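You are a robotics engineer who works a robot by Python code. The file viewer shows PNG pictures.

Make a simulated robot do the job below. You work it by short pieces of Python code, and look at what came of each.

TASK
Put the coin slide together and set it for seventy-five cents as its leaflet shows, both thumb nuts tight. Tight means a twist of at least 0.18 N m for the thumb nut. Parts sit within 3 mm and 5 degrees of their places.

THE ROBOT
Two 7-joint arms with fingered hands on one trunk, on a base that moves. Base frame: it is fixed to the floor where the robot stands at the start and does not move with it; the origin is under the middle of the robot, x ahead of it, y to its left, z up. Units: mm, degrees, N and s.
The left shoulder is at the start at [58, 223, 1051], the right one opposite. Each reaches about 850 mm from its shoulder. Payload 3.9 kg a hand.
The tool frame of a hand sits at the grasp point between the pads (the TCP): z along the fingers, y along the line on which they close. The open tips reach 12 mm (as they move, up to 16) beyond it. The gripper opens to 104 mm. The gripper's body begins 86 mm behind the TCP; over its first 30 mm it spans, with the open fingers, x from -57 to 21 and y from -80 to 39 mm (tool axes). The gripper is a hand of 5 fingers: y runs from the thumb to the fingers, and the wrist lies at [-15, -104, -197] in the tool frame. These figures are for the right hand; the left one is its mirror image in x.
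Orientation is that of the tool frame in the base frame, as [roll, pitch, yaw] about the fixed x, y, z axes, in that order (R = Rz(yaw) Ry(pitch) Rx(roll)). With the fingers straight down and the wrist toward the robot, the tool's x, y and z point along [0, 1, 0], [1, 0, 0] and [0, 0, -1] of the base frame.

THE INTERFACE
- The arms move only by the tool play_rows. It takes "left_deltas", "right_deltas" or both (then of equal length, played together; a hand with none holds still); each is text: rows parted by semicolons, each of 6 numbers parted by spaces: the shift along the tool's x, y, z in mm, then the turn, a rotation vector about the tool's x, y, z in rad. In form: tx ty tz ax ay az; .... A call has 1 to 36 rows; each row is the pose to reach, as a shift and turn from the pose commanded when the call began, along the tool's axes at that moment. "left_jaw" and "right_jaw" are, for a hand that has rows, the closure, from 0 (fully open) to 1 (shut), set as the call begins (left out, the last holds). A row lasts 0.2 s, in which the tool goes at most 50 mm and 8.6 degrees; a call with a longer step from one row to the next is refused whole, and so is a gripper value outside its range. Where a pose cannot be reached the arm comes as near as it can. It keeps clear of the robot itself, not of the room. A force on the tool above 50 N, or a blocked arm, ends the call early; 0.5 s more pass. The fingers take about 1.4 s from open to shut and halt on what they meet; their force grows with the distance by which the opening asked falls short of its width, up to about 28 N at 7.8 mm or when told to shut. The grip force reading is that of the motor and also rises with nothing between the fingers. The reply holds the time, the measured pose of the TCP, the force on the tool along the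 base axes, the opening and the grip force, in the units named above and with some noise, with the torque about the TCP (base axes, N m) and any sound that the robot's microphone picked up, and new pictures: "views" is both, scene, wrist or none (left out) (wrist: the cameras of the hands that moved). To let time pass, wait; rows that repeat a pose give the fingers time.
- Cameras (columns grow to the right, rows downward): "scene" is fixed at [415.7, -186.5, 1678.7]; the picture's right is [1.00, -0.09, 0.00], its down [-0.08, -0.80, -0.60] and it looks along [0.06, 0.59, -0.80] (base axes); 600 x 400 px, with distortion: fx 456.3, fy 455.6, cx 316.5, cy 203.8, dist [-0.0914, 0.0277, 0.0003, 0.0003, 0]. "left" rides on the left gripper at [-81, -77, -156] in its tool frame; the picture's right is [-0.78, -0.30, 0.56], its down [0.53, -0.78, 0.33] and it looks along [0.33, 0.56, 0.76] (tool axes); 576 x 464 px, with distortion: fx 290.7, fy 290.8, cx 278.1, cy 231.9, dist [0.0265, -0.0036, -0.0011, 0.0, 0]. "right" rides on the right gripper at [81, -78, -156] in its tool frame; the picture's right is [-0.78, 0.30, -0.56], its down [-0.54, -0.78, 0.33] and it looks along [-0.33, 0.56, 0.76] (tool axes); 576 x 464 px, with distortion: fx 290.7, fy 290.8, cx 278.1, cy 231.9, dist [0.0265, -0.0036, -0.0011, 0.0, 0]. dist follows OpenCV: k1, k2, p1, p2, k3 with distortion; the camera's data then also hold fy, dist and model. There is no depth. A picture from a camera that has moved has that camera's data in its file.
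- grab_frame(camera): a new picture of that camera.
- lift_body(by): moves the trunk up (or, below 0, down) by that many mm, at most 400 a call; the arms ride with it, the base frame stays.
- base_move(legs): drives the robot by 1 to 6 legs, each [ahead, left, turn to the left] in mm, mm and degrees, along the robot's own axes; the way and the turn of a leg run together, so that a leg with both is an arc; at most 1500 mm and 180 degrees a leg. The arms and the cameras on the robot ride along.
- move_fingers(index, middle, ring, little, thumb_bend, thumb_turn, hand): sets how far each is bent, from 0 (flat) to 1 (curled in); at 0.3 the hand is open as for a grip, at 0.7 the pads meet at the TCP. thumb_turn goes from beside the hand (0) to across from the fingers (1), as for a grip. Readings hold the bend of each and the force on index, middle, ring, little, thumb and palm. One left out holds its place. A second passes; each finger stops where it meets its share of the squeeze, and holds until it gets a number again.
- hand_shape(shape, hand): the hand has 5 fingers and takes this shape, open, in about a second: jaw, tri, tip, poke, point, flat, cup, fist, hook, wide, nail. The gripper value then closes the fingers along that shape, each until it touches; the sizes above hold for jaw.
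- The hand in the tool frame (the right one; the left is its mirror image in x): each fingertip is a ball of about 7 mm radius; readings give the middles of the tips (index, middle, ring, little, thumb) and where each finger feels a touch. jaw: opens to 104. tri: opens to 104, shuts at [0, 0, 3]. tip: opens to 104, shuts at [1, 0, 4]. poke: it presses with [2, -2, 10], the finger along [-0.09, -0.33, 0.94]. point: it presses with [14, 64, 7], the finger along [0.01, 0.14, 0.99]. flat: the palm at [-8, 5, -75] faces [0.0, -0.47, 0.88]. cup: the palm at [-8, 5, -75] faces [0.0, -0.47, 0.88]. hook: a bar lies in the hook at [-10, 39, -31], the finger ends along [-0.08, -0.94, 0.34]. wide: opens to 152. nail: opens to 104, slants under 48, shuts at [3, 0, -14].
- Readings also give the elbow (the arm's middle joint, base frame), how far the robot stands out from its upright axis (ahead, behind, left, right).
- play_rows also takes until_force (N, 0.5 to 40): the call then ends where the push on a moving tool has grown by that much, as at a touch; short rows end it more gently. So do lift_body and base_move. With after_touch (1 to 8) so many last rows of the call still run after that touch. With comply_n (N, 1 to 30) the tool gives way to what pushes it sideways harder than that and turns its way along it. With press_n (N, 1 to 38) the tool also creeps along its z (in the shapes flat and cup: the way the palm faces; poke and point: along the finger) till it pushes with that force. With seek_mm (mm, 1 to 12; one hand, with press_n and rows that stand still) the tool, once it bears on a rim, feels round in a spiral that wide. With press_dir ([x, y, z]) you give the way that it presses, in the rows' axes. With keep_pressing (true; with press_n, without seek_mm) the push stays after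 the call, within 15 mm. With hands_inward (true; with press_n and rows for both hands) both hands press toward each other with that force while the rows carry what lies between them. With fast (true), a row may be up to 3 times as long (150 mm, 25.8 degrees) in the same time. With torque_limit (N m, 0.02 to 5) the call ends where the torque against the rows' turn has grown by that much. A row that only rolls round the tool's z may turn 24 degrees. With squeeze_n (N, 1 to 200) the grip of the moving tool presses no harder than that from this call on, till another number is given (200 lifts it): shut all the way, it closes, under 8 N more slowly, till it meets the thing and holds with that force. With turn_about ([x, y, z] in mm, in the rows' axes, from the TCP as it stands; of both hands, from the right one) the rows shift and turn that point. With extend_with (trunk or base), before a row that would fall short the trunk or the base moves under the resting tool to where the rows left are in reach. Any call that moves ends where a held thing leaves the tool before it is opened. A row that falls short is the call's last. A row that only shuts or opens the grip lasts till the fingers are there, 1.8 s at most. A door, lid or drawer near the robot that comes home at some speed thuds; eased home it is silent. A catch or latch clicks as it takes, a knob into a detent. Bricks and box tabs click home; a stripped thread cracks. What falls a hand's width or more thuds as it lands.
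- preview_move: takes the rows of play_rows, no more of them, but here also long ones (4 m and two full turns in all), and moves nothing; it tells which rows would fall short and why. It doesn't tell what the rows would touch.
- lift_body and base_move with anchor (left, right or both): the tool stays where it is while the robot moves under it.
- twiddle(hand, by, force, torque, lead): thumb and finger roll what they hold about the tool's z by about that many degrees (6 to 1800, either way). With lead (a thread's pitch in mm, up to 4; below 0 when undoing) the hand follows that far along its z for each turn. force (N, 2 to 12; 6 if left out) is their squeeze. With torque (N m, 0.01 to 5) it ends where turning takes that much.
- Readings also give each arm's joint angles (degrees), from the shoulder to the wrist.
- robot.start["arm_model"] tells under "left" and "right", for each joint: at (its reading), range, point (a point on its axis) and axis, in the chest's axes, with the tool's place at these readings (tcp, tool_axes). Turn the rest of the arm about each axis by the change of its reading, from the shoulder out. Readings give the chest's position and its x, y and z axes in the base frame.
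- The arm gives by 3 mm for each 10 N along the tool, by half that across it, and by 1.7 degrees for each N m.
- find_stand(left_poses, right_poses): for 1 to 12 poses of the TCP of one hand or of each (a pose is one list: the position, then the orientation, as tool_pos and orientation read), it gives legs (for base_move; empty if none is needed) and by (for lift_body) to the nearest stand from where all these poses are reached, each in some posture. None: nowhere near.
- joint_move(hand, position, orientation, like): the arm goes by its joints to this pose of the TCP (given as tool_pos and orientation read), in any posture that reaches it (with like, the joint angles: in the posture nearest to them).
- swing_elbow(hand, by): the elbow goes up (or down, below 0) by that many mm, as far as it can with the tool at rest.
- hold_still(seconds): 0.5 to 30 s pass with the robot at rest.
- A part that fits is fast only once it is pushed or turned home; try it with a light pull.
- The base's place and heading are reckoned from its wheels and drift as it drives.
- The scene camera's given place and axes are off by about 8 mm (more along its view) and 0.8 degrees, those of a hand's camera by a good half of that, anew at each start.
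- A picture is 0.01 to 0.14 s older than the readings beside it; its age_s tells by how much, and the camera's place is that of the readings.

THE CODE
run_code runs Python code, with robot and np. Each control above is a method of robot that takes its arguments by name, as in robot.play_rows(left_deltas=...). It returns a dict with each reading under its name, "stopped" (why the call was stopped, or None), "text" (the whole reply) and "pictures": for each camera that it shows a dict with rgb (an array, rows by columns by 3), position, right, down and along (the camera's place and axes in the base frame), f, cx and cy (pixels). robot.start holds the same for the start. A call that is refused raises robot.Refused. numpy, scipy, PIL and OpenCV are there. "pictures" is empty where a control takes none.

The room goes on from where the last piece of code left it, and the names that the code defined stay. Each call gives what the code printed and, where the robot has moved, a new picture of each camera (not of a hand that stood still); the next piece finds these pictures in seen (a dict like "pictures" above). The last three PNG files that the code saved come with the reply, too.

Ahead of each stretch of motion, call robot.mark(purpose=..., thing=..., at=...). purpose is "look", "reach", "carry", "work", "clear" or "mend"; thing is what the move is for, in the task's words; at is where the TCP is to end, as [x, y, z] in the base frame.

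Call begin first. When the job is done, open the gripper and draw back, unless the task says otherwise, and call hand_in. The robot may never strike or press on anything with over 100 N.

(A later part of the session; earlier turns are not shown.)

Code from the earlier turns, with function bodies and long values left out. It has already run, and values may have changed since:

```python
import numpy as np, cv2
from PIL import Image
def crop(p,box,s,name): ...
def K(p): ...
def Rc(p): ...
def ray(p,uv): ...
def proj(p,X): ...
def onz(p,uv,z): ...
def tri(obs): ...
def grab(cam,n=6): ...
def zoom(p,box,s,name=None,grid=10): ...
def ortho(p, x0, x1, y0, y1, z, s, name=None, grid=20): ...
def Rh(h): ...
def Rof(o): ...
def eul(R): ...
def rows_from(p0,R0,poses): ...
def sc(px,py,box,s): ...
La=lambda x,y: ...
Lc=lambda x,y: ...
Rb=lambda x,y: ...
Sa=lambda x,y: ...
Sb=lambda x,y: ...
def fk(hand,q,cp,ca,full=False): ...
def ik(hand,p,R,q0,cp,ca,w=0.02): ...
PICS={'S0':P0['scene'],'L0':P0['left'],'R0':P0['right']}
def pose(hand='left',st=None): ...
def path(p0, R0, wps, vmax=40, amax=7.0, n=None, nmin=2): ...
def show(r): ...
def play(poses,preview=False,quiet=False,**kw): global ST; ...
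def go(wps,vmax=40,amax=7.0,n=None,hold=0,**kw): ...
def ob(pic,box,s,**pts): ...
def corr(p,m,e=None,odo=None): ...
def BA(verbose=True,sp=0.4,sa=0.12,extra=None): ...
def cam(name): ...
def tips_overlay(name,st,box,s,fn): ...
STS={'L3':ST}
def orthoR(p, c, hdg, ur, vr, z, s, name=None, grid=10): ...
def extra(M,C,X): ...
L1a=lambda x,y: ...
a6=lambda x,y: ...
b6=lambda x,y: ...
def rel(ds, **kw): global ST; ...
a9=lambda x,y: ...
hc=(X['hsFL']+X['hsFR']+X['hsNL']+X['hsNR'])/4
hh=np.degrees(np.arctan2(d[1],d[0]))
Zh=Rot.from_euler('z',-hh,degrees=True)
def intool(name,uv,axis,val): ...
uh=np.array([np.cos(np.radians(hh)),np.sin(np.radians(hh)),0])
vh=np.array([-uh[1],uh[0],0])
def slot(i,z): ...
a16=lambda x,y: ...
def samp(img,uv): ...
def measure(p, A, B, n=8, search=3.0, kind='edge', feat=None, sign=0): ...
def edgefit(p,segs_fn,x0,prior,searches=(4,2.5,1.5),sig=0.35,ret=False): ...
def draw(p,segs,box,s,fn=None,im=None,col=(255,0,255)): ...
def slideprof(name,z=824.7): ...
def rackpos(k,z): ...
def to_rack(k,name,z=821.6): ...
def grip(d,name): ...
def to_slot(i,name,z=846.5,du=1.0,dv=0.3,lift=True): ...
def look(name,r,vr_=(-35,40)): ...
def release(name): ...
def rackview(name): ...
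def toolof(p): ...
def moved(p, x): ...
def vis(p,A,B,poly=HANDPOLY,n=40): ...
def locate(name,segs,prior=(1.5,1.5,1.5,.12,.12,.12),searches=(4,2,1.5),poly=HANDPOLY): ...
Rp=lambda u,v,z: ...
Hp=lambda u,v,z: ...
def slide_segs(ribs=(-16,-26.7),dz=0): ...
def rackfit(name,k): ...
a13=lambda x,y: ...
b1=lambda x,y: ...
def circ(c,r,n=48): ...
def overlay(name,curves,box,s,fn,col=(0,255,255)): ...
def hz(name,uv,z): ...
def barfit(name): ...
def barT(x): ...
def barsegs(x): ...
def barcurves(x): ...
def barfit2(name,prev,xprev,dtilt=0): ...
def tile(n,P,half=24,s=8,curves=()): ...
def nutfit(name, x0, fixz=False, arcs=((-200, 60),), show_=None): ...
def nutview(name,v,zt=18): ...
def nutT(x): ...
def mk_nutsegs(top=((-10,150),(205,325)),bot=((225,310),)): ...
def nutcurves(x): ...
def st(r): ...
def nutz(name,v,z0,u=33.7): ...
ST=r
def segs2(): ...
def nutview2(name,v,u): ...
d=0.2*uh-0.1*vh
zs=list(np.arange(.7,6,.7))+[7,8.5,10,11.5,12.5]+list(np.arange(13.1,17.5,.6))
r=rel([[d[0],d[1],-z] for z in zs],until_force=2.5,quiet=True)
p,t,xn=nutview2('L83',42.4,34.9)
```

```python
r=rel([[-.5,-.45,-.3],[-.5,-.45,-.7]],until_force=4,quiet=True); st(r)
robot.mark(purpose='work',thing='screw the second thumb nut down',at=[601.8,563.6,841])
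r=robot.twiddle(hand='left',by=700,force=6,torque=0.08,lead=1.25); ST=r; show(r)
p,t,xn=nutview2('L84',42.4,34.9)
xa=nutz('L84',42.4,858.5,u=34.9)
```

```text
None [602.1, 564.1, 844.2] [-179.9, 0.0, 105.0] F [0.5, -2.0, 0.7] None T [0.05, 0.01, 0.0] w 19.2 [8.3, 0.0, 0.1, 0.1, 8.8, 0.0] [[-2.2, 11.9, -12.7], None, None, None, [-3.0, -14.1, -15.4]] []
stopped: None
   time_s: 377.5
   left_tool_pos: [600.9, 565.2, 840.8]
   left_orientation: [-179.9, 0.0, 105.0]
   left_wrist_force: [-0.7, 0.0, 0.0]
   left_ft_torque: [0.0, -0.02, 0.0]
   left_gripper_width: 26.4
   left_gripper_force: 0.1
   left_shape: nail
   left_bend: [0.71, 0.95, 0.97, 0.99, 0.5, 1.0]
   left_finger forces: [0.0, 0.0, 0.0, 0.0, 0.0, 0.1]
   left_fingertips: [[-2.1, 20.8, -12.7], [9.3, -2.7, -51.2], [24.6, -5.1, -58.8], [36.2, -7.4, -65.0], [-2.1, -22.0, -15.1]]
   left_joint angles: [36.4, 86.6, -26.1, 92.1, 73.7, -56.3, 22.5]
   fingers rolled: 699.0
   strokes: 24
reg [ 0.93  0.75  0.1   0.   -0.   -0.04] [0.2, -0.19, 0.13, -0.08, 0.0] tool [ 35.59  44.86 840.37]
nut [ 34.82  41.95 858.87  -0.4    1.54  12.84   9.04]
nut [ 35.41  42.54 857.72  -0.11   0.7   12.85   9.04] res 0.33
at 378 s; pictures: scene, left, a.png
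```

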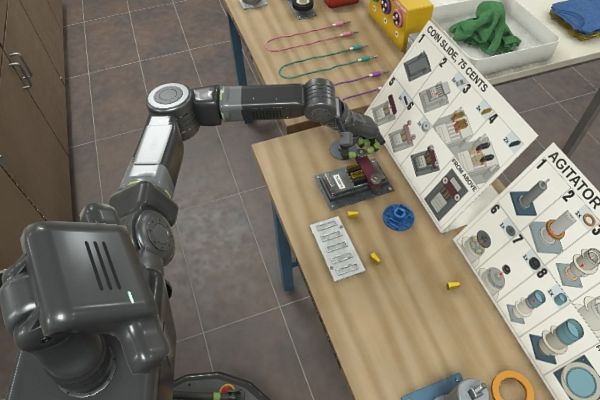

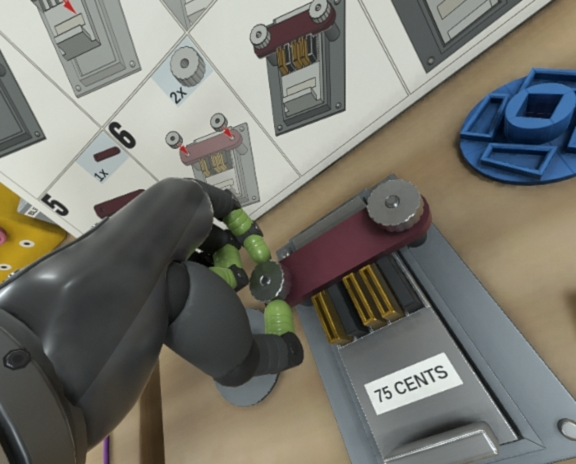

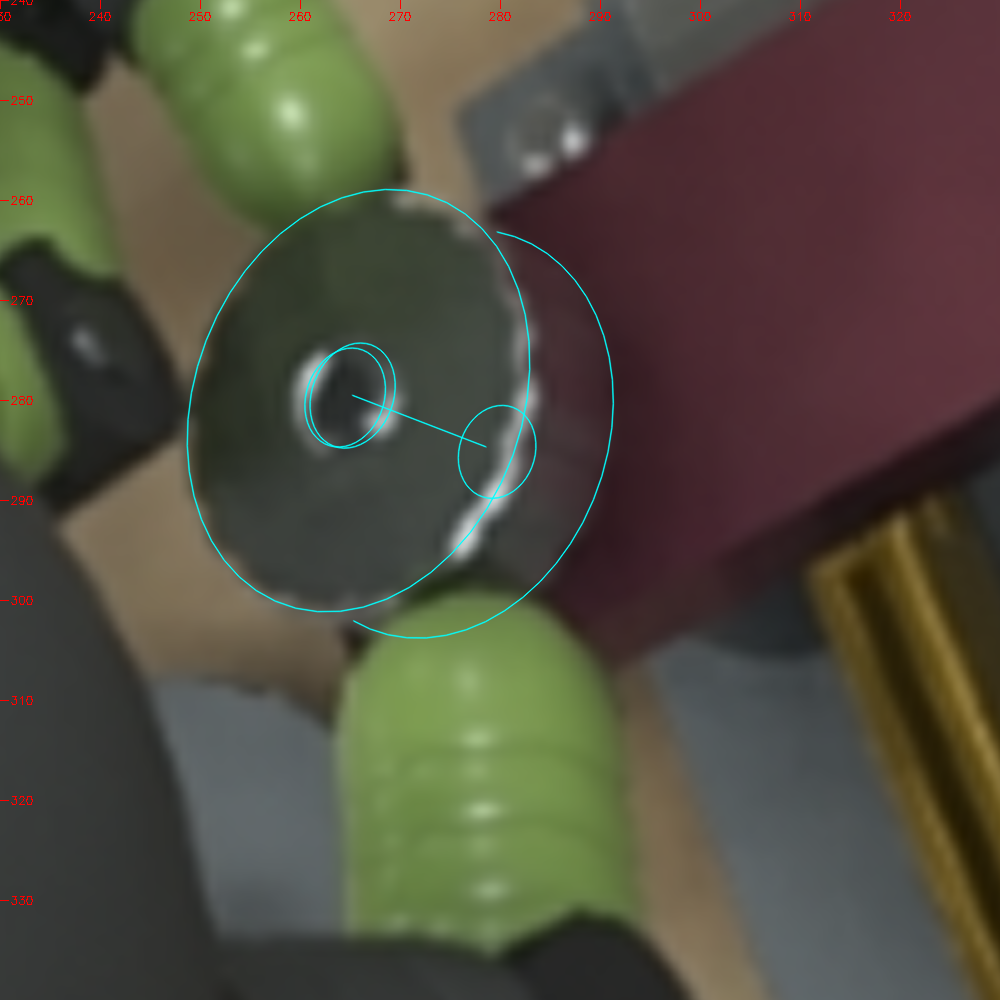

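```python
r=robot.twiddle(hand='left',by=540,force=6,torque=0.08,lead=1.25); ST=r; show(r)
p,t,xn=nutview2('L85',42.4,34.9)
xa=nutz('L85',42.4,857,u=34.9)
```

```text
stopped: the twist at the wrist rose to the torque asked for
   time_s: 424.0
   left_tool_pos: [601.0, 564.6, 837.6]
   left_orientation: [-179.7, 0.4, 84.4]
   left_wrist_force: [0.6, 0.6, -0.3]
   left_mean force: [-0.03, 0.14, -0.11]
   left_ft_torque: [-0.02, -0.01, 0.02]
   left_gripper_width: 29.1
   left_gripper_force: 0.0
   left_shape: nail
   left_bend: [0.7, 0.93, 0.95, 0.96, 0.5, 1.0]
   left_finger forces: [0.0, 0.0, 0.0, 0.0, 0.0, 0.1]
   left_fingertips: [[-2.3, 22.1, -14.1], [8.2, -3.1, -47.1], [25.7, -7.1, -56.3], [36.8, -8.8, -62.4], [-1.7, -22.7, -15.6]]
   left_joint angles: [36.7, 84.4, -24.0, 83.6, 91.9, -56.6, -11.5]
   fingers rolled: 490.0
   strokes: 16
   stopped: the twist at the wrist rose to the torque asked for
reg [ 0.53 -1.59  0.15 -0.01 -0.   -0.02] [0.21, -0.2, 0.09, 0.0, 0.04] tool [ 35.27  45.53 838.96]
nut [ 34.92  42.13 857.46   0.29   2.34  12.84   9.04]
nut [ 35.49  42.39 856.53  -0.26   1.01  12.85   9.04] res 0.32
at 424 s; pictures: scene, left, a.png
```

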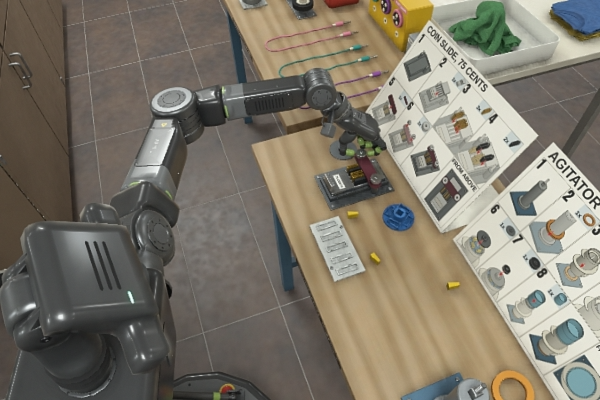

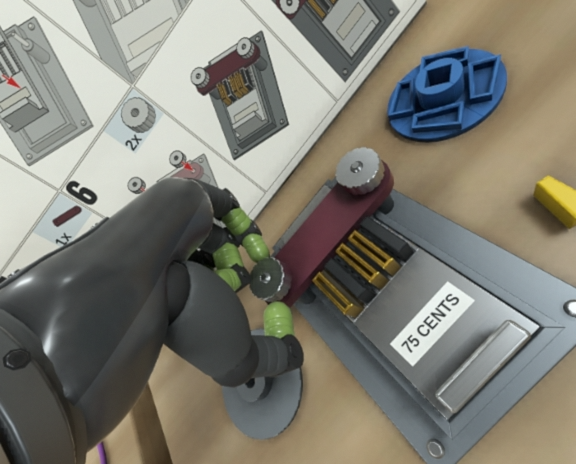

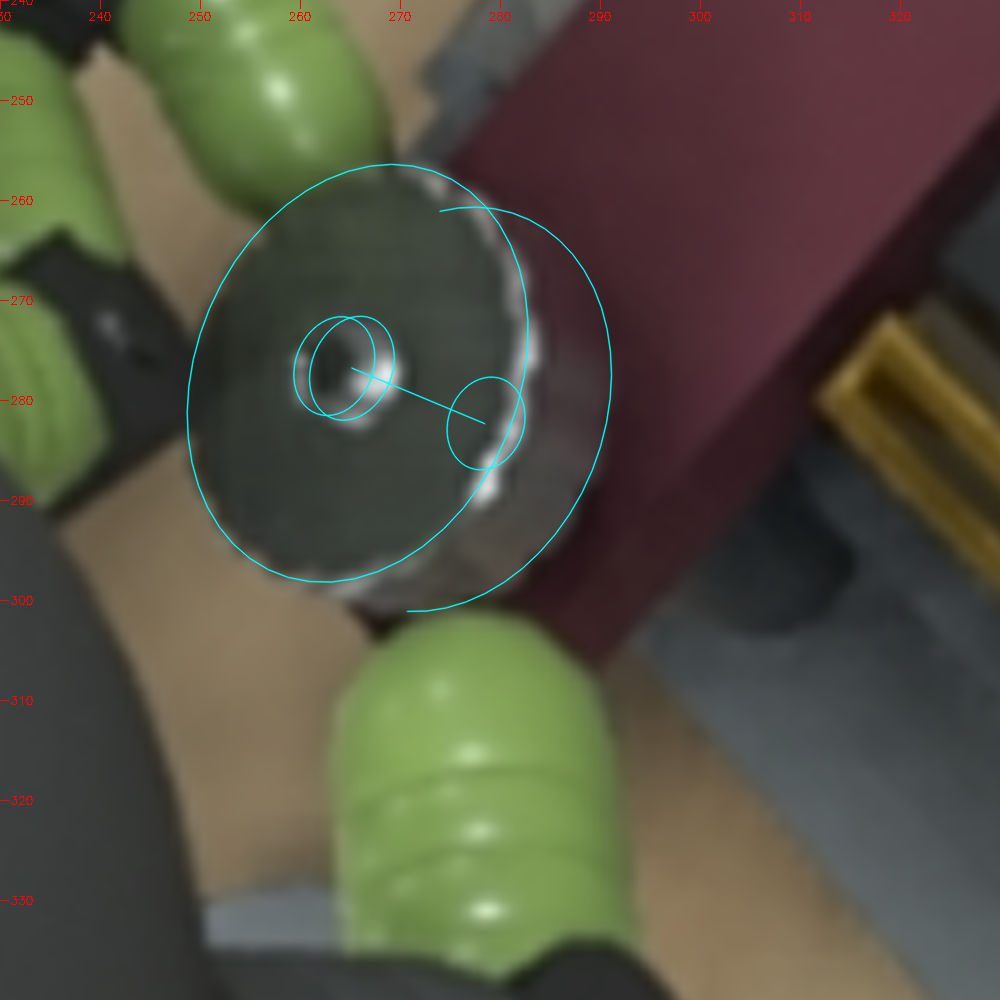

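```python
p0,R0=pose()
tg=np.array([601.5,560.8,882.])
robot.mark(purpose='reach',thing='left thumb nut, three-finger grip to tighten',at=[601.5,560.8,857])
ps=[(p0+[0,0,6],R0),(p0+[0,0,18],Rh(-2)),(p0+[0,-.5,29],Rh(4.5)),(p0+[0,-2,37],Rh(11)),(tg-[0,-.7,2],Rh(17)),(tg,Rh(20))]
r=play(ps,quiet=True); st(r)
r=robot.hand_shape(shape='tri',hand='left'); ST=r; st(r); print(r['left_fingertips'])
p0,R0=pose()
r=rel([[0,0,-1.5],[0,0,-3.5],[0,0,-5.5],[0,0,-7]],left_jaw=0.57,quiet=True); st(r); print(r['left_fingertips'])
PICS['L86']=grab('left',10); STS['L86']=ST
p,x,res,sd=locate('L86',segs2(),prior=(1.5,1.5,1.5,.06,.06,.06)); t,Rt=toolof(p)
print('reg',x.round(2),res,'tool',(Zh.apply(t-hc)+[0,0,hc[2]]).round(2))
NL=Hp(35.1,42.3,857.2); NR=Hp(33.9,-41.8,857.4)
print('nut in tool',Rt.T@(NL-t))
tips_overlay('L86',ST,(220,210,380,380),6,'a.png')
```

```text
None [600.5, 561.1, 884.1] [179.9, 0.2, 110.2] F [0.4, -0.1, -1.1] None T [0.03, 0.02, 0.01] w 29.1 [0.0, 0.1, 0.0, 0.0, 0.0, 0.0] None []
None [600.7, 561.2, 884.1] [179.9, 0.2, 110.1] F [-0.4, -0.1, 0.2] None T [0.01, 0.01, -0.01] w 92.3 [0.0, 0.0, 0.0, 0.0, 0.0, 0.1] None []
[[-7.7, 58.2, 3.1], [9.1, 53.5, 3.6], [25.7, -7.1, -56.3], [35.6, -7.9, -61.5], [-0.9, -57.6, 2.1]]
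None [602.4, 561.5, 875.7] [179.9, 0.2, 110.1] F [-1.1, 0.1, 0.1] None T [0.0, 0.01, 0.04] w 47.1 [0.1, 0.1, 0.0, 0.0, 0.0, 0.0] None []
[[-8.9, 28.9, 4.1], [9.2, 31.1, 4.2], [25.7, -7.1, -56.3], [35.6, -7.9, -61.5], [-0.4, -33.3, 2.9]]
reg [ 1.59 -0.05  0.    0.   -0.   -0.02] [0.19, -0.2, 0.14, -0.19, -0.04] tool [ 35.33  41.66 875.58]
nut in tool [ 0.68121036 -0.21749391 18.37597739]
at 428 s; pictures: scene, left, a.png
```

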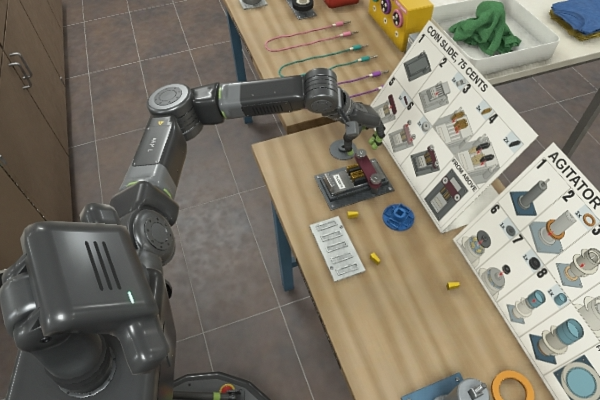

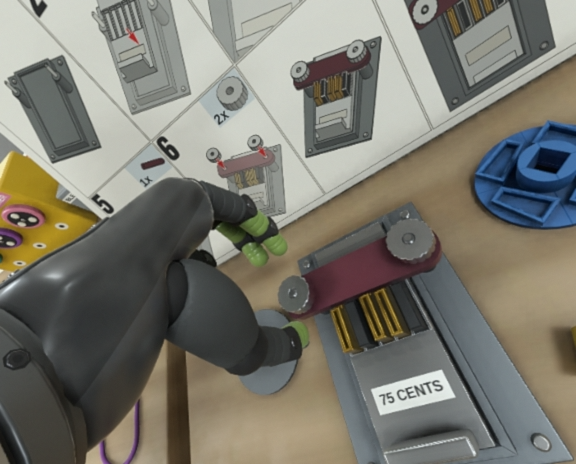

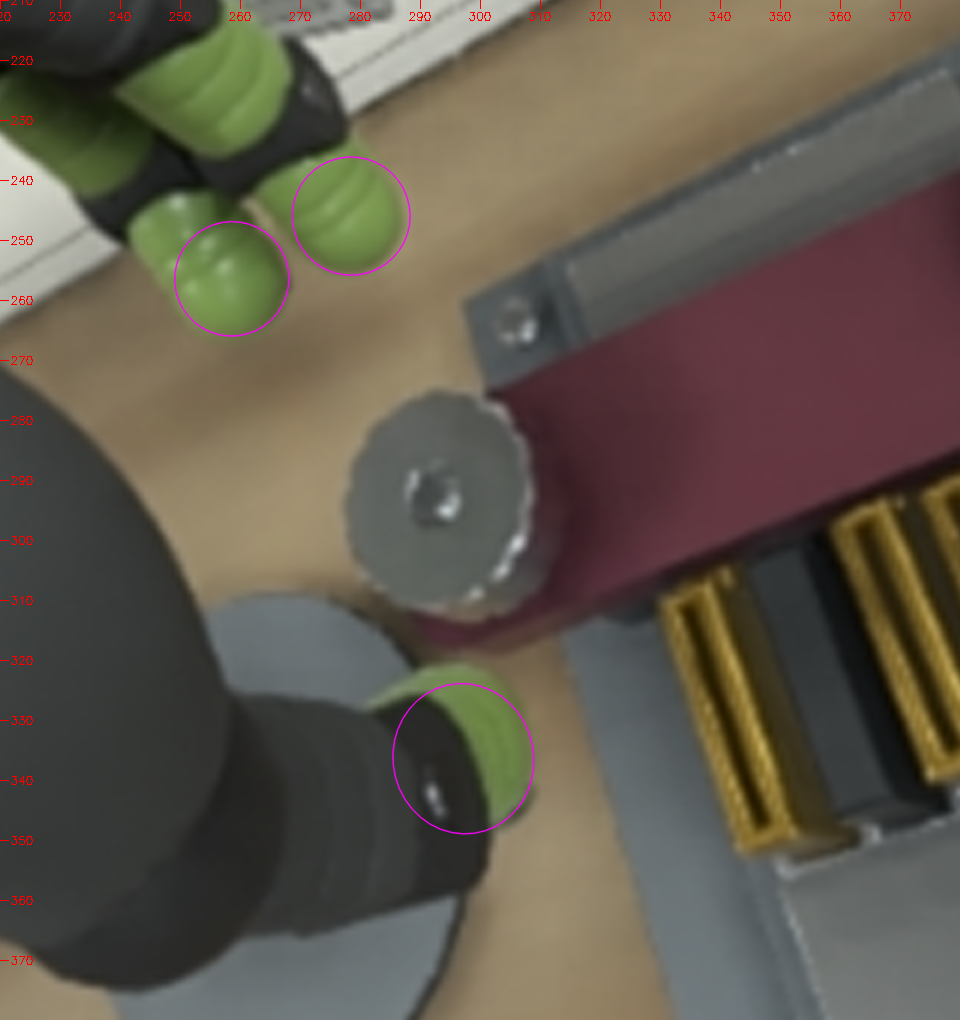

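```python
d=Rt@np.array([0.6,-0.3,0])
r=rel([[d[0]*.5,d[1]*.5,-4],[d[0],d[1],-9],[d[0],d[1],-13.5],[d[0],d[1],-17],[d[0],d[1],-18.8]],until_force=2.5,quiet=True); st(r)
def regtool(name,N):
    PICS[name]=grab('left',10); STS[name]=ST
    p,x,res,sd=locate(name,segs2(),prior=(1.5,1.5,1.5,.06,.06,.06)); t,Rt=toolof(p)
    print('reg',x.round(2),res,'tool',(Zh.apply(t-hc)+[0,0,hc[2]]).round(2),'nut in tool',(Rt.T@(N-t)).round(2))
    return p,t,Rt
p,t,Rt=regtool('L87',NL)
q=Rt.T@(NL-t)
if abs(q[0])<1.3 and abs(q[1])<1.5 and -2.5<q[2]<1:
    r=rel([[0,0,0]],left_jaw=1.0,squeeze_n=18,quiet=True); st(r); print(r['left_fingertips'],r['left_gripper_force'])
    p,t,Rt=regtool('L88',NL)
    tips_overlay('L88',ST,(220,210,380,380),6,'a.png')
```

```text
None [601.4, 561.0, 857.5] [179.9, 0.2, 110.1] F [0.4, -0.6, 0.2] None T [0.0, 0.04, 0.04] w 45.2 [0.0, 0.0, 0.0, 0.1, 0.0, 0.1] None []
reg [-0.28 -0.2  -1.26  0.01 -0.   -0.02] [0.19, -0.16, 0.13, -0.18, 0.03] tool [ 34.71  41.94 857.01] nut in tool [ 0.33  0.42 -0.18]
None [601.6, 561.0, 857.5] [179.9, 0.2, 110.1] F [1.3, -0.8, -0.5] [0.15, 0.15, 0.28] T [0.04, 0.01, 0.01] w 18.0 [8.0, 6.8, 0.0, 0.1, 14.0, 0.1] [[-6.9, 11.3, 4.0], [6.2, 10.9, 3.5], None, None, [-0.9, -12.9, 3.4]] []
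[[-8.6, 15.4, 3.8], [10.1, 13.4, 3.9], [25.2, -7.2, -60.6], [35.8, -6.5, -67.0], [-0.2, -18.1, 3.9]] 16.9
reg [-0.2  -0.19 -1.23  0.01 -0.   -0.02] [0.21, -0.19, 0.18, -0.11, -0.0] tool [ 34.96  41.83 857.11] nut in tool [ 0.46  0.18 -0.09]
at 431 s; pictures: scene, left, a.png
```

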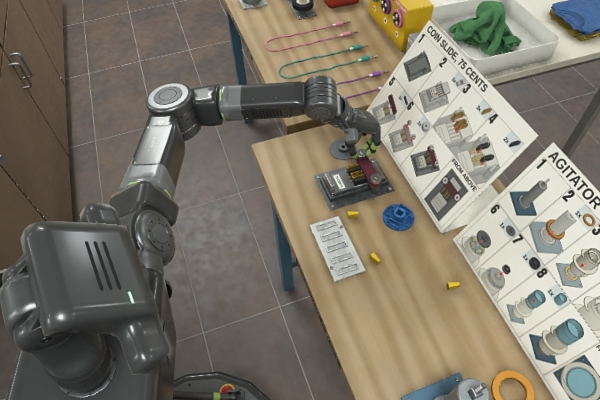

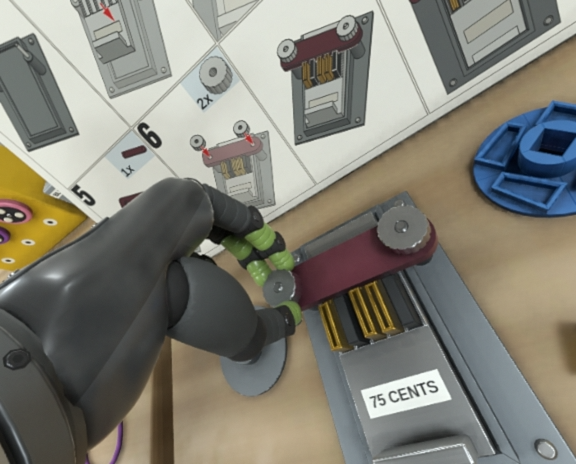

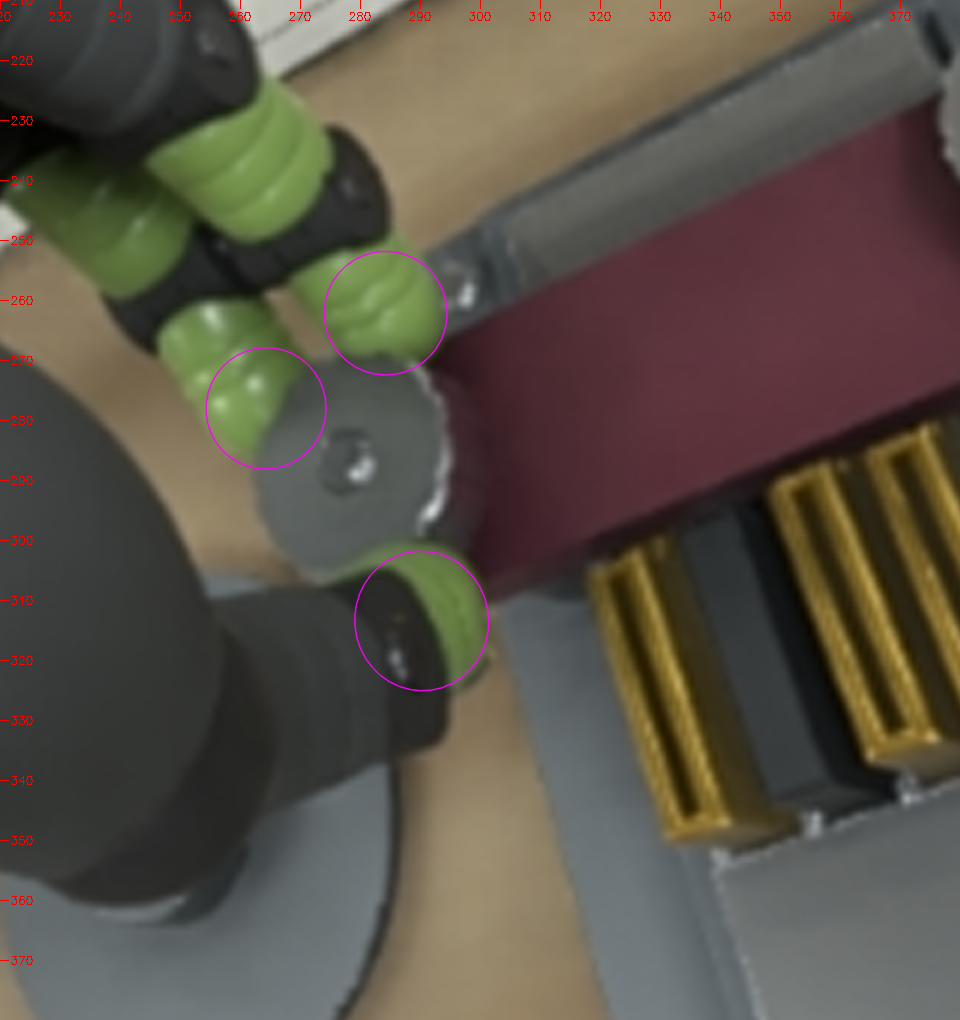

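```python
robot.mark(purpose='work',thing='tighten the left thumb nut',at=list(pose()[0]))
def twist(deg,step,lim):
    global ST
    rows=';'.join('0 0 %.3f 0 0 %.5f'%(a/360*1.25,np.radians(a)) for a in np.arange(step,deg+1e-6,step))
    r=robot.play_rows(left_deltas=rows,torque_limit=lim); ST=r; st(r); print(r['left_fingertips'][:2],r['left_fingertips'][4],r['left_gripper_force'],r['time_s'])
    return r
r=twist(36,1.5,0.23)
print([l for l in r['text'].split('\n') if not l.startswith(('left_','right_'))])
p,t,Rt=regtool('L89',NL)
tips_overlay('L89',ST,(220,210,380,380),6,'a.png')
```

```text
None [602.0, 562.0, 857.4] [-179.9, 0.0, 74.8] F [0.0, 2.2, 1.8] None T [0.01, -0.07, 0.19] w 16.8 [9.8, 12.2, 0.0, 0.0, 17.9, 0.0] [[-7.4, 11.0, 3.8], [6.5, 9.6, 3.9], None, None, [-0.1, -13.3, 2.4]] []
[[-8.6, 15.4, 3.8], [9.4, 12.9, 4.6]] [-0.2, -18.1, 3.9] 18.0 438.5
['time_s: 438.5', "left joints allow a turn about the tool's z of: [70.0, -190.0]", 'trunk travel left (down, up): [-176.0, 215.0]', 'robot x, y, heading: [109.2, 1.2, 0.2]', 'stands out: [550.0, 424.0, 653.0, 604.0]', 'chest position: [125.8, 1.3, 1057.1]', 'chest axes: [[0.9863, 0.001, -0.1649], [-0.0012, 1.0, -0.0012], [0.1649, 0.0014, 0.9863]]']
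reg [ 0.68  0.46  0.33 -0.01 -0.   -0.  ] [0.24, -0.21, 0.09, -0.0, 0.05] tool [ 35.18  43.32 857.48] nut in tool [-0.93  0.44  0.28]
at 439 s; pictures: scene, left, a.png
```

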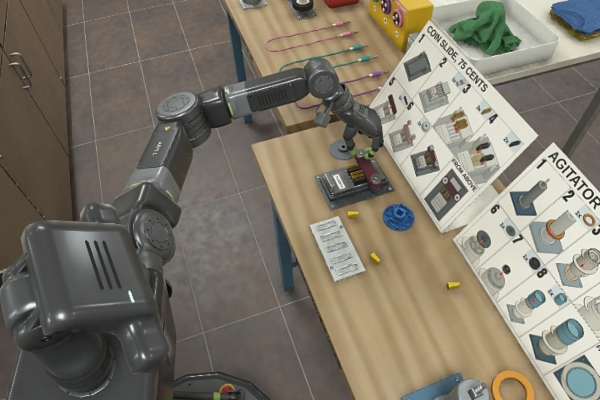

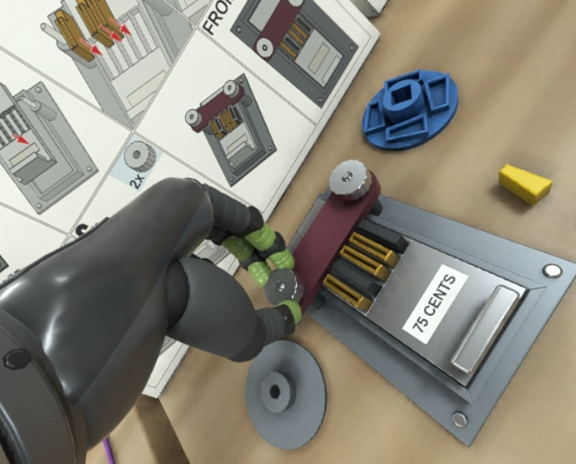

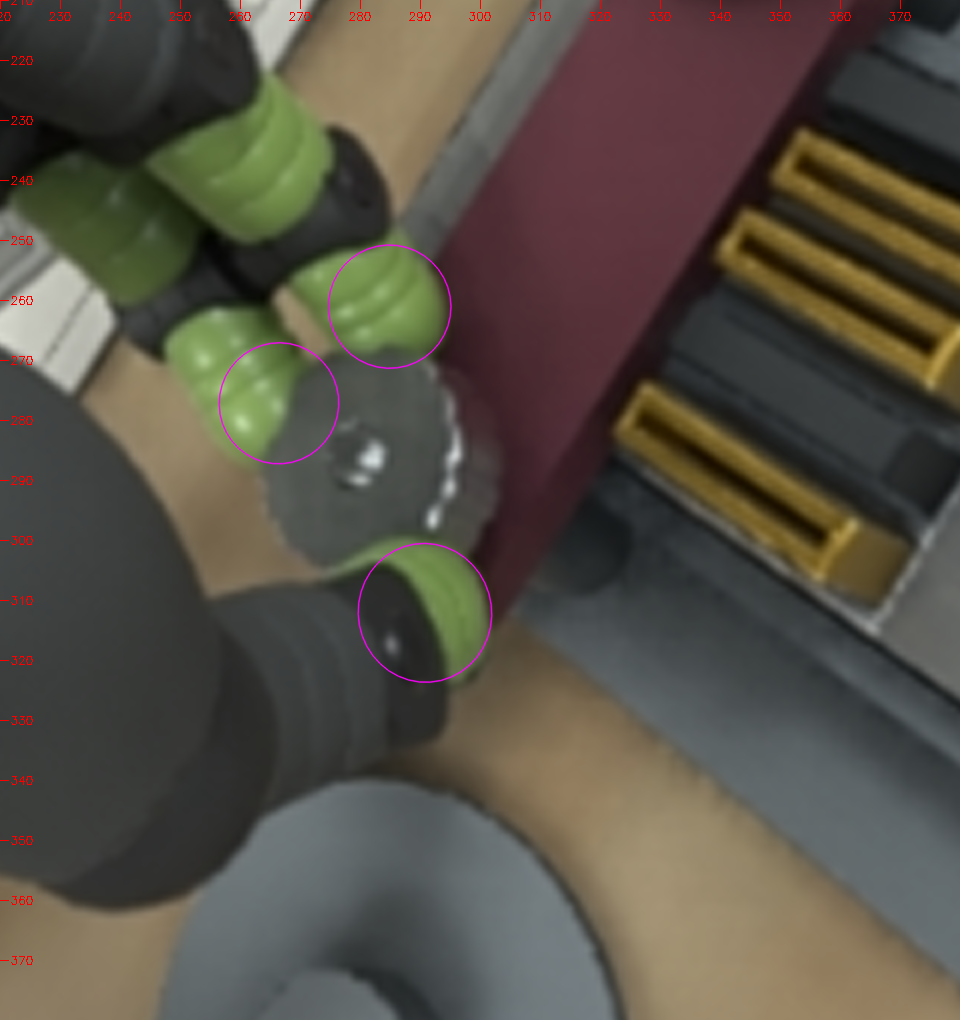

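```python
f=robot.grab_frame(camera='left'); print([k for k in f.keys()]); print(f.get('text'))
```

```text
['stopped', 'text', 'taken', 'pictures']
taken
at 439 s; pictures: none, as the robot has not moved
```

```python
r=twist(15,1.25,0.08)
T=[r['left_ft_torque'][2]]
for i in range(2):
    r=robot.hold_still(seconds=0.5); ST=r; T.append(r['left_ft_torque'][2])
print(T); st(r)
p,t,Rt=regtool('L90',NL)
tips_overlay('L90',ST,(220,210,380,380),6,'a.png')
```

```text
None [604.0, 564.9, 856.9] [179.8, -0.2, 59.7] F [5.1, 9.2, 1.0] None T [-0.01, 0.01, 0.16] w 15.0 [13.5, 8.2, 0.1, 0.0, 16.4, 0.0] [[-8.5, 11.6, 5.5], [5.7, 8.2, 3.2], None, None, [-0.4, -12.4, 2.7]] []
[[-9.1, 16.6, 4.5], [9.2, 10.7, 3.5]] [0.3, -16.7, 2.0] 18.3 441.2
[0.16, 0.19, 0.16]
None [603.9, 564.9, 856.8] [179.9, -0.2, 59.7] F [5.2, 7.3, 1.2] [6.59, 8.49, 0.62] T [0.03, -0.03, 0.16] w 15.2 [13.9, 7.1, 0.0, 0.0, 16.2, 0.0] [[-8.7, 12.0, 4.0], [5.6, 7.7, 2.7], None, None, [0.3, -11.2, 3.3]] []
reg [ 0.86  0.26  0.13 -0.01 -0.   -0.  ] [0.21, -0.19, 0.11, 0.01, 0.09] tool [ 37.03  45.61 858.35] nut in tool [-3.71  1.    1.13]
at 442 s; pictures: scene, left, a.png
```

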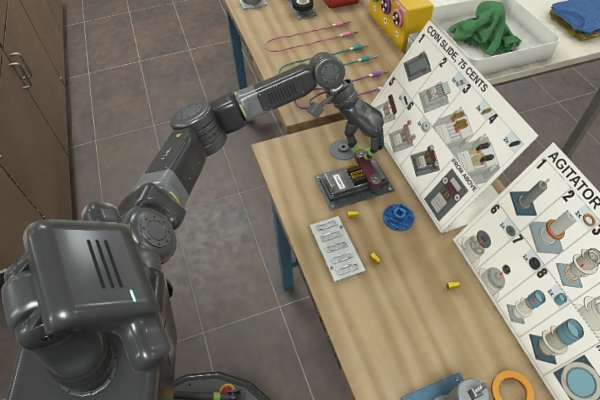

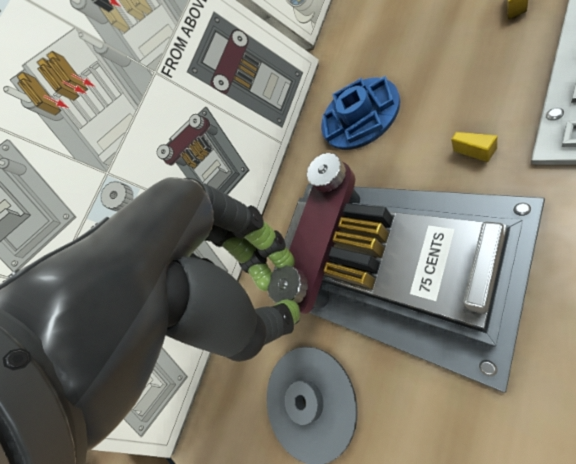

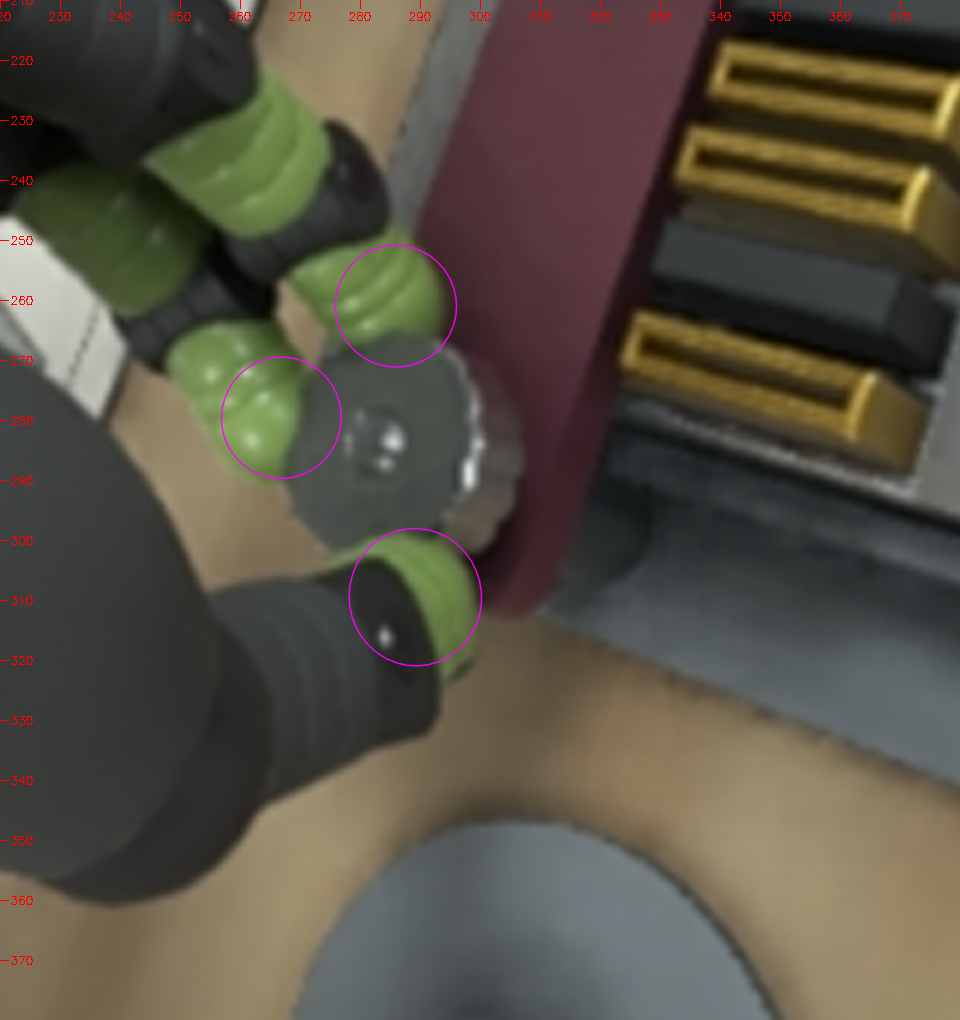

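```python
def polar(name,c,rr=(9,16),s=10):
    p=cam(name); th=np.radians(np.arange(0,360,.5)); rs=np.arange(rr[0],rr[1],1/s)
    TT,RR=np.meshgrid(th,rs); P=np.c_[c[0]+(RR*np.cos(TT)).ravel(),c[1]+(RR*np.sin(TT)).ravel(),np.full(TT.size,c[2])]
    uv=proj(p,P).astype(np.float32)
    return cv2.remap(PICS[name]['rgb'],uv[:,0].reshape(TT.shape),uv[:,1].reshape(TT.shape),cv2.INTER_CUBIC)
ims=[]
for n in ['L85','L86','L87','L88','L89','L90']:
    im=orthoR(cam(n),NL,hh,(-18,18),(-18,18),NL[2],10.5,grid=0); cv2.putText(im,n,(5,20),0,.6,(255,255,0),1); ims.append(im)
im=np.vstack([np.hstack(ims[:3]),np.hstack(ims[3:])]).astype(float)
Image.fromarray(np.clip((im-25)*2.0,0,255).astype(np.uint8)).save('a.png')
ims=[]
for n in ['L81','L83','L85','L86','L89','L90']:
    im=orthoR(cam(n),NR,hh,(-18,18),(-18,18),NR[2],10.5,grid=0); cv2.putText(im,n,(5,20),0,.6,(255,255,0),1); ims.append(im)
Image.fromarray(np.vstack([np.hstack(ims[:3]),np.hstack(ims[3:])])).save('b.png')
```

```text
at 442 s; pictures: a.png, b.png
```

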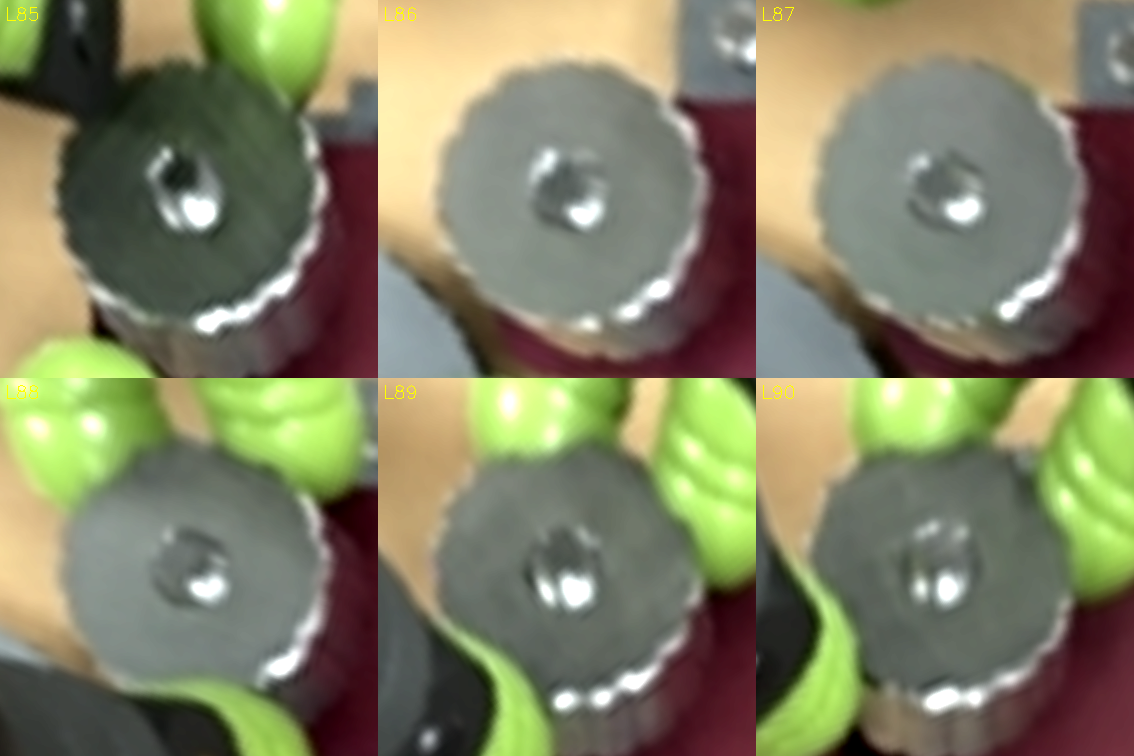

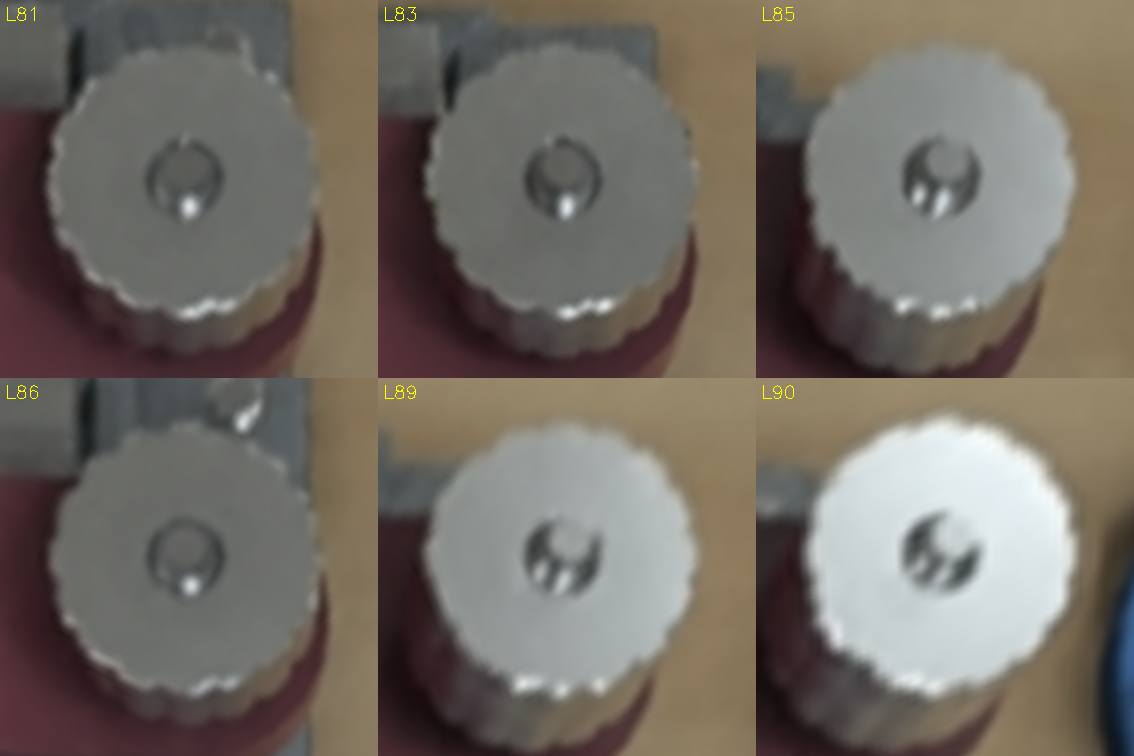

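```python
robot.mark(purpose='work',thing='tighten the left thumb nut, new stroke',at=[601.5,561,857.3])
rows=['0 0 0 0 0 0']*2+['0 0 0 0 0 %.5f'%np.radians(-a) for a in (6,18,32,43,48)]
r=robot.play_rows(left_deltas=';'.join(rows),left_jaw=0.62); ST=r; st(r)
p,t,Rt=regtool('L91',NL)
```

```text
None [601.0, 560.5, 858.6] [-180.0, -0.1, 107.4] F [-0.3, -0.3, 0.0] None T [0.0, -0.01, 0.01] w 40.7 [0.0, 0.1, 0.0, 0.1, 0.0, 0.0] None []
reg [ 0.76 -0.54 -0.48  0.   -0.   -0.03] [0.2, -0.2, 0.11, -0.09, -0.0] tool [ 34.05  41.51 857.39] nut in tool [0.75 1.08 0.2 ]
at 446 s; pictures: scene, left
```

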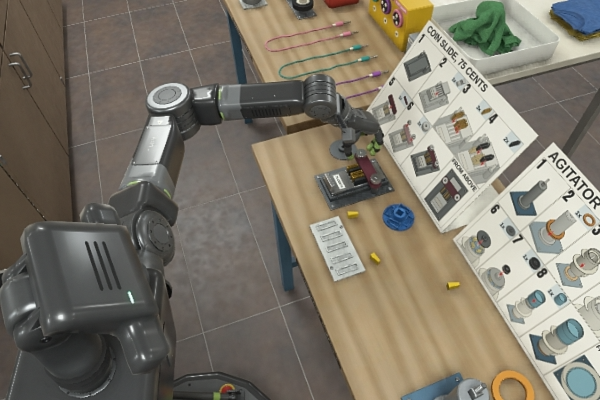

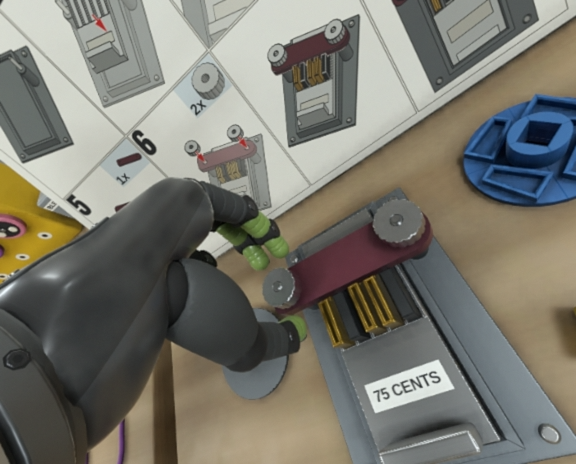

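```python
r=rel([[0,0,0]],left_jaw=1.0,squeeze_n=200,quiet=True); st(r); print(r['left_fingertips'],r['left_gripper_force'])
r=twist(18,1.0,0.24)
T=[r['left_ft_torque'][2]]
r=robot.hold_still(seconds=0.5); ST=r; st(r)
p,t,Rt=regtool('L92',NL)
def nuttiles(names,N,fn):
    ims=[]
    for n in names:
        im=orthoR(cam(n),N,hh,(-18,18),(-18,18),N[2],10.5,grid=0); cv2.putText(im,n,(5,20),0,.6,(255,255,0),1)
        for a in range(0,360,10):
            c,s=np.cos(np.radians(a)),np.sin(np.radians(a)); cv2.line(im,(int(189+160*s),int(189+160*c)),(int(189+(170 if a%30 else 180)*s),int(189+(170 if a%30 else 180)*c)),(0,255,255),1)
        ims.append(im)
    Image.fromarray(np.clip((np.hstack(ims).astype(float)-20)*1.7,0,255).astype(np.uint8)).save(fn)
nuttiles(['L87','L91','L92'],NL,'a.png')
```

```text
None [601.0, 560.5, 858.3] [-180.0, -0.1, 107.3] F [0.3, -0.1, 1.2] [0.33, 0.06, 0.1] T [0.0, 0.0, 0.06] w 19.1 [9.3, 8.3, 0.0, 0.0, 16.0, 0.0] [[-7.8, 11.2, 4.2], [6.1, 12.1, 2.7], None, None, [0.1, -12.0, 2.4]] []
[[-8.5, 14.3, 4.4], [8.8, 15.9, 4.0], [24.8, -7.7, -57.6], [36.3, -8.2, -64.4], [-1.1, -16.9, 3.0]] 21.3
None [600.2, 557.2, 858.2] [179.9, 0.2, 89.3] F [-0.9, -5.9, 0.7] None T [-0.02, 0.03, 0.23] w 15.2 [11.5, 16.0, 0.1, 0.0, 28.3, 0.0] [[-6.5, 10.0, 3.7], [7.6, 12.6, 3.6], None, None, [1.4, -12.4, 2.0]] []
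[[-7.6, 13.0, 4.0], [10.0, 16.1, 3.6]] [-0.9, -16.1, 2.1] 27.5 453.6
None [600.2, 557.1, 858.1] [179.9, 0.2, 89.3] F [-0.4, -6.4, -0.7] [-0.52, -6.35, 0.11] T [0.0, 0.03, 0.21] w 15.2 [11.5, 16.1, 0.0, 0.1, 28.5, 0.0] [[-6.3, 9.7, 3.8], [9.5, 11.5, 4.0], None, None, [0.8, -12.2, 2.2]] []
reg [ 1.17 -0.6  -0.11 -0.   -0.   -0.02] [0.21, -0.2, 0.1, 0.01, 0.09] tool [ 33.04  39.17 857.39] nut in tool [3.57 1.13 0.18]
at 454 s; pictures: scene, left, a.png
```

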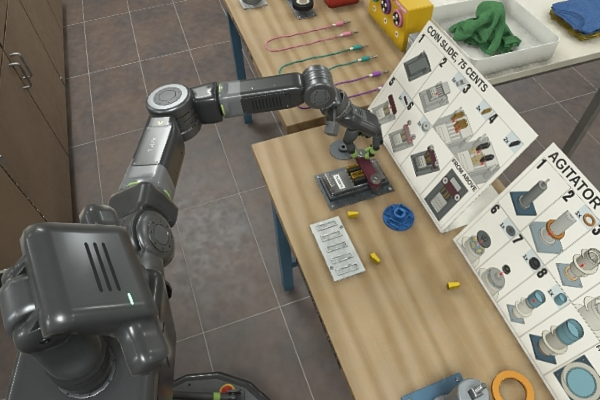

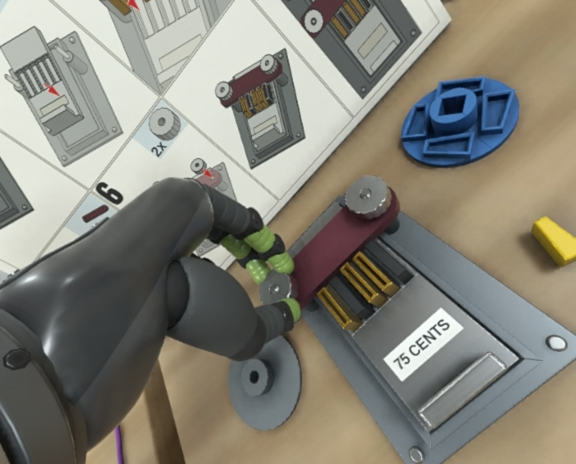

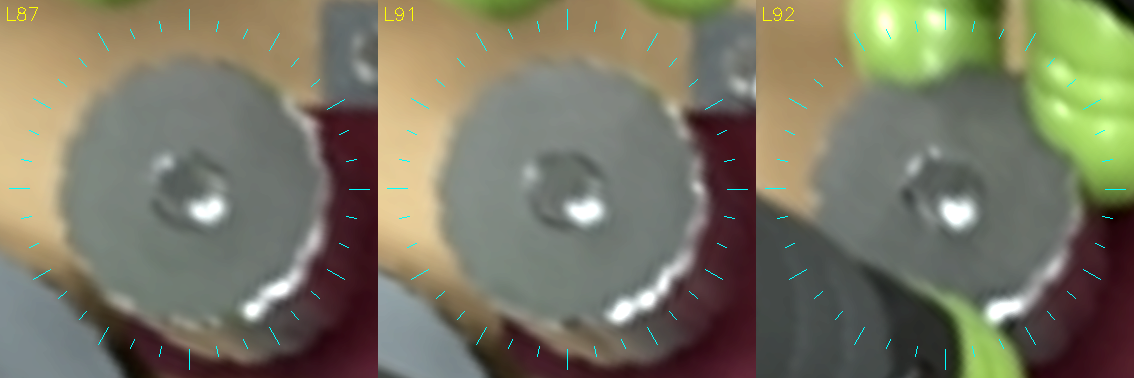

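```python
def twist2(deg,n,dx,lim,dy=0):
    global ST
    rows=';'.join('%.3f %.3f 0 0 0 %.5f'%(dx*k/n,dy*k/n,np.radians(deg*k/n)) for k in range(1,n+1))
    r=robot.play_rows(left_deltas=rows,torque_limit=lim); ST=r; st(r); print(r['left_fingertips'][:2],r['left_fingertips'][4],r['left_gripper_force'],r['time_s'])
    return r
r=twist2(10,8,2.2,0.1)
r=robot.hold_still(seconds=0.5); ST=r; st(r)
p,t,Rt=regtool('L93',NL)
nuttiles(['L91','L92','L93'],NL,'a.png')
```

```text
None [606.8, 561.5, 861.0] [178.9, 0.0, 79.4] F [15.0, -7.0, 3.2] None T [-0.01, -0.08, 0.08] w 0.0 [15.5, 0.1, 0.0, 0.0, 0.1, 0.0] [[-5.8, 4.5, 5.5], None, None, None, None] []
[[-7.9, 9.0, 4.8], [6.3, 13.1, 5.8]] [7.4, 9.3, -4.4] 27.7 456.2
None [606.8, 561.5, 860.9] [178.9, 0.0, 79.5] F [15.1, -7.0, 2.3] [14.66, -6.81, 2.37] T [-0.02, -0.07, 0.07] w 0.0 [15.6, 0.0, 0.1, 0.1, 0.0, 0.0] [[-5.9, 5.0, 5.1], None, None, None, None] []
reg [ 0.35 -0.18 -0.34 -0.01 -0.   -0.01] [0.28, -0.22, 0.11, 0.0, 0.0] tool [ 39.22  39.41 860.33] nut in tool [ 0.83 -5.03  3.03]
at 457 s; pictures: scene, left, a.png
```

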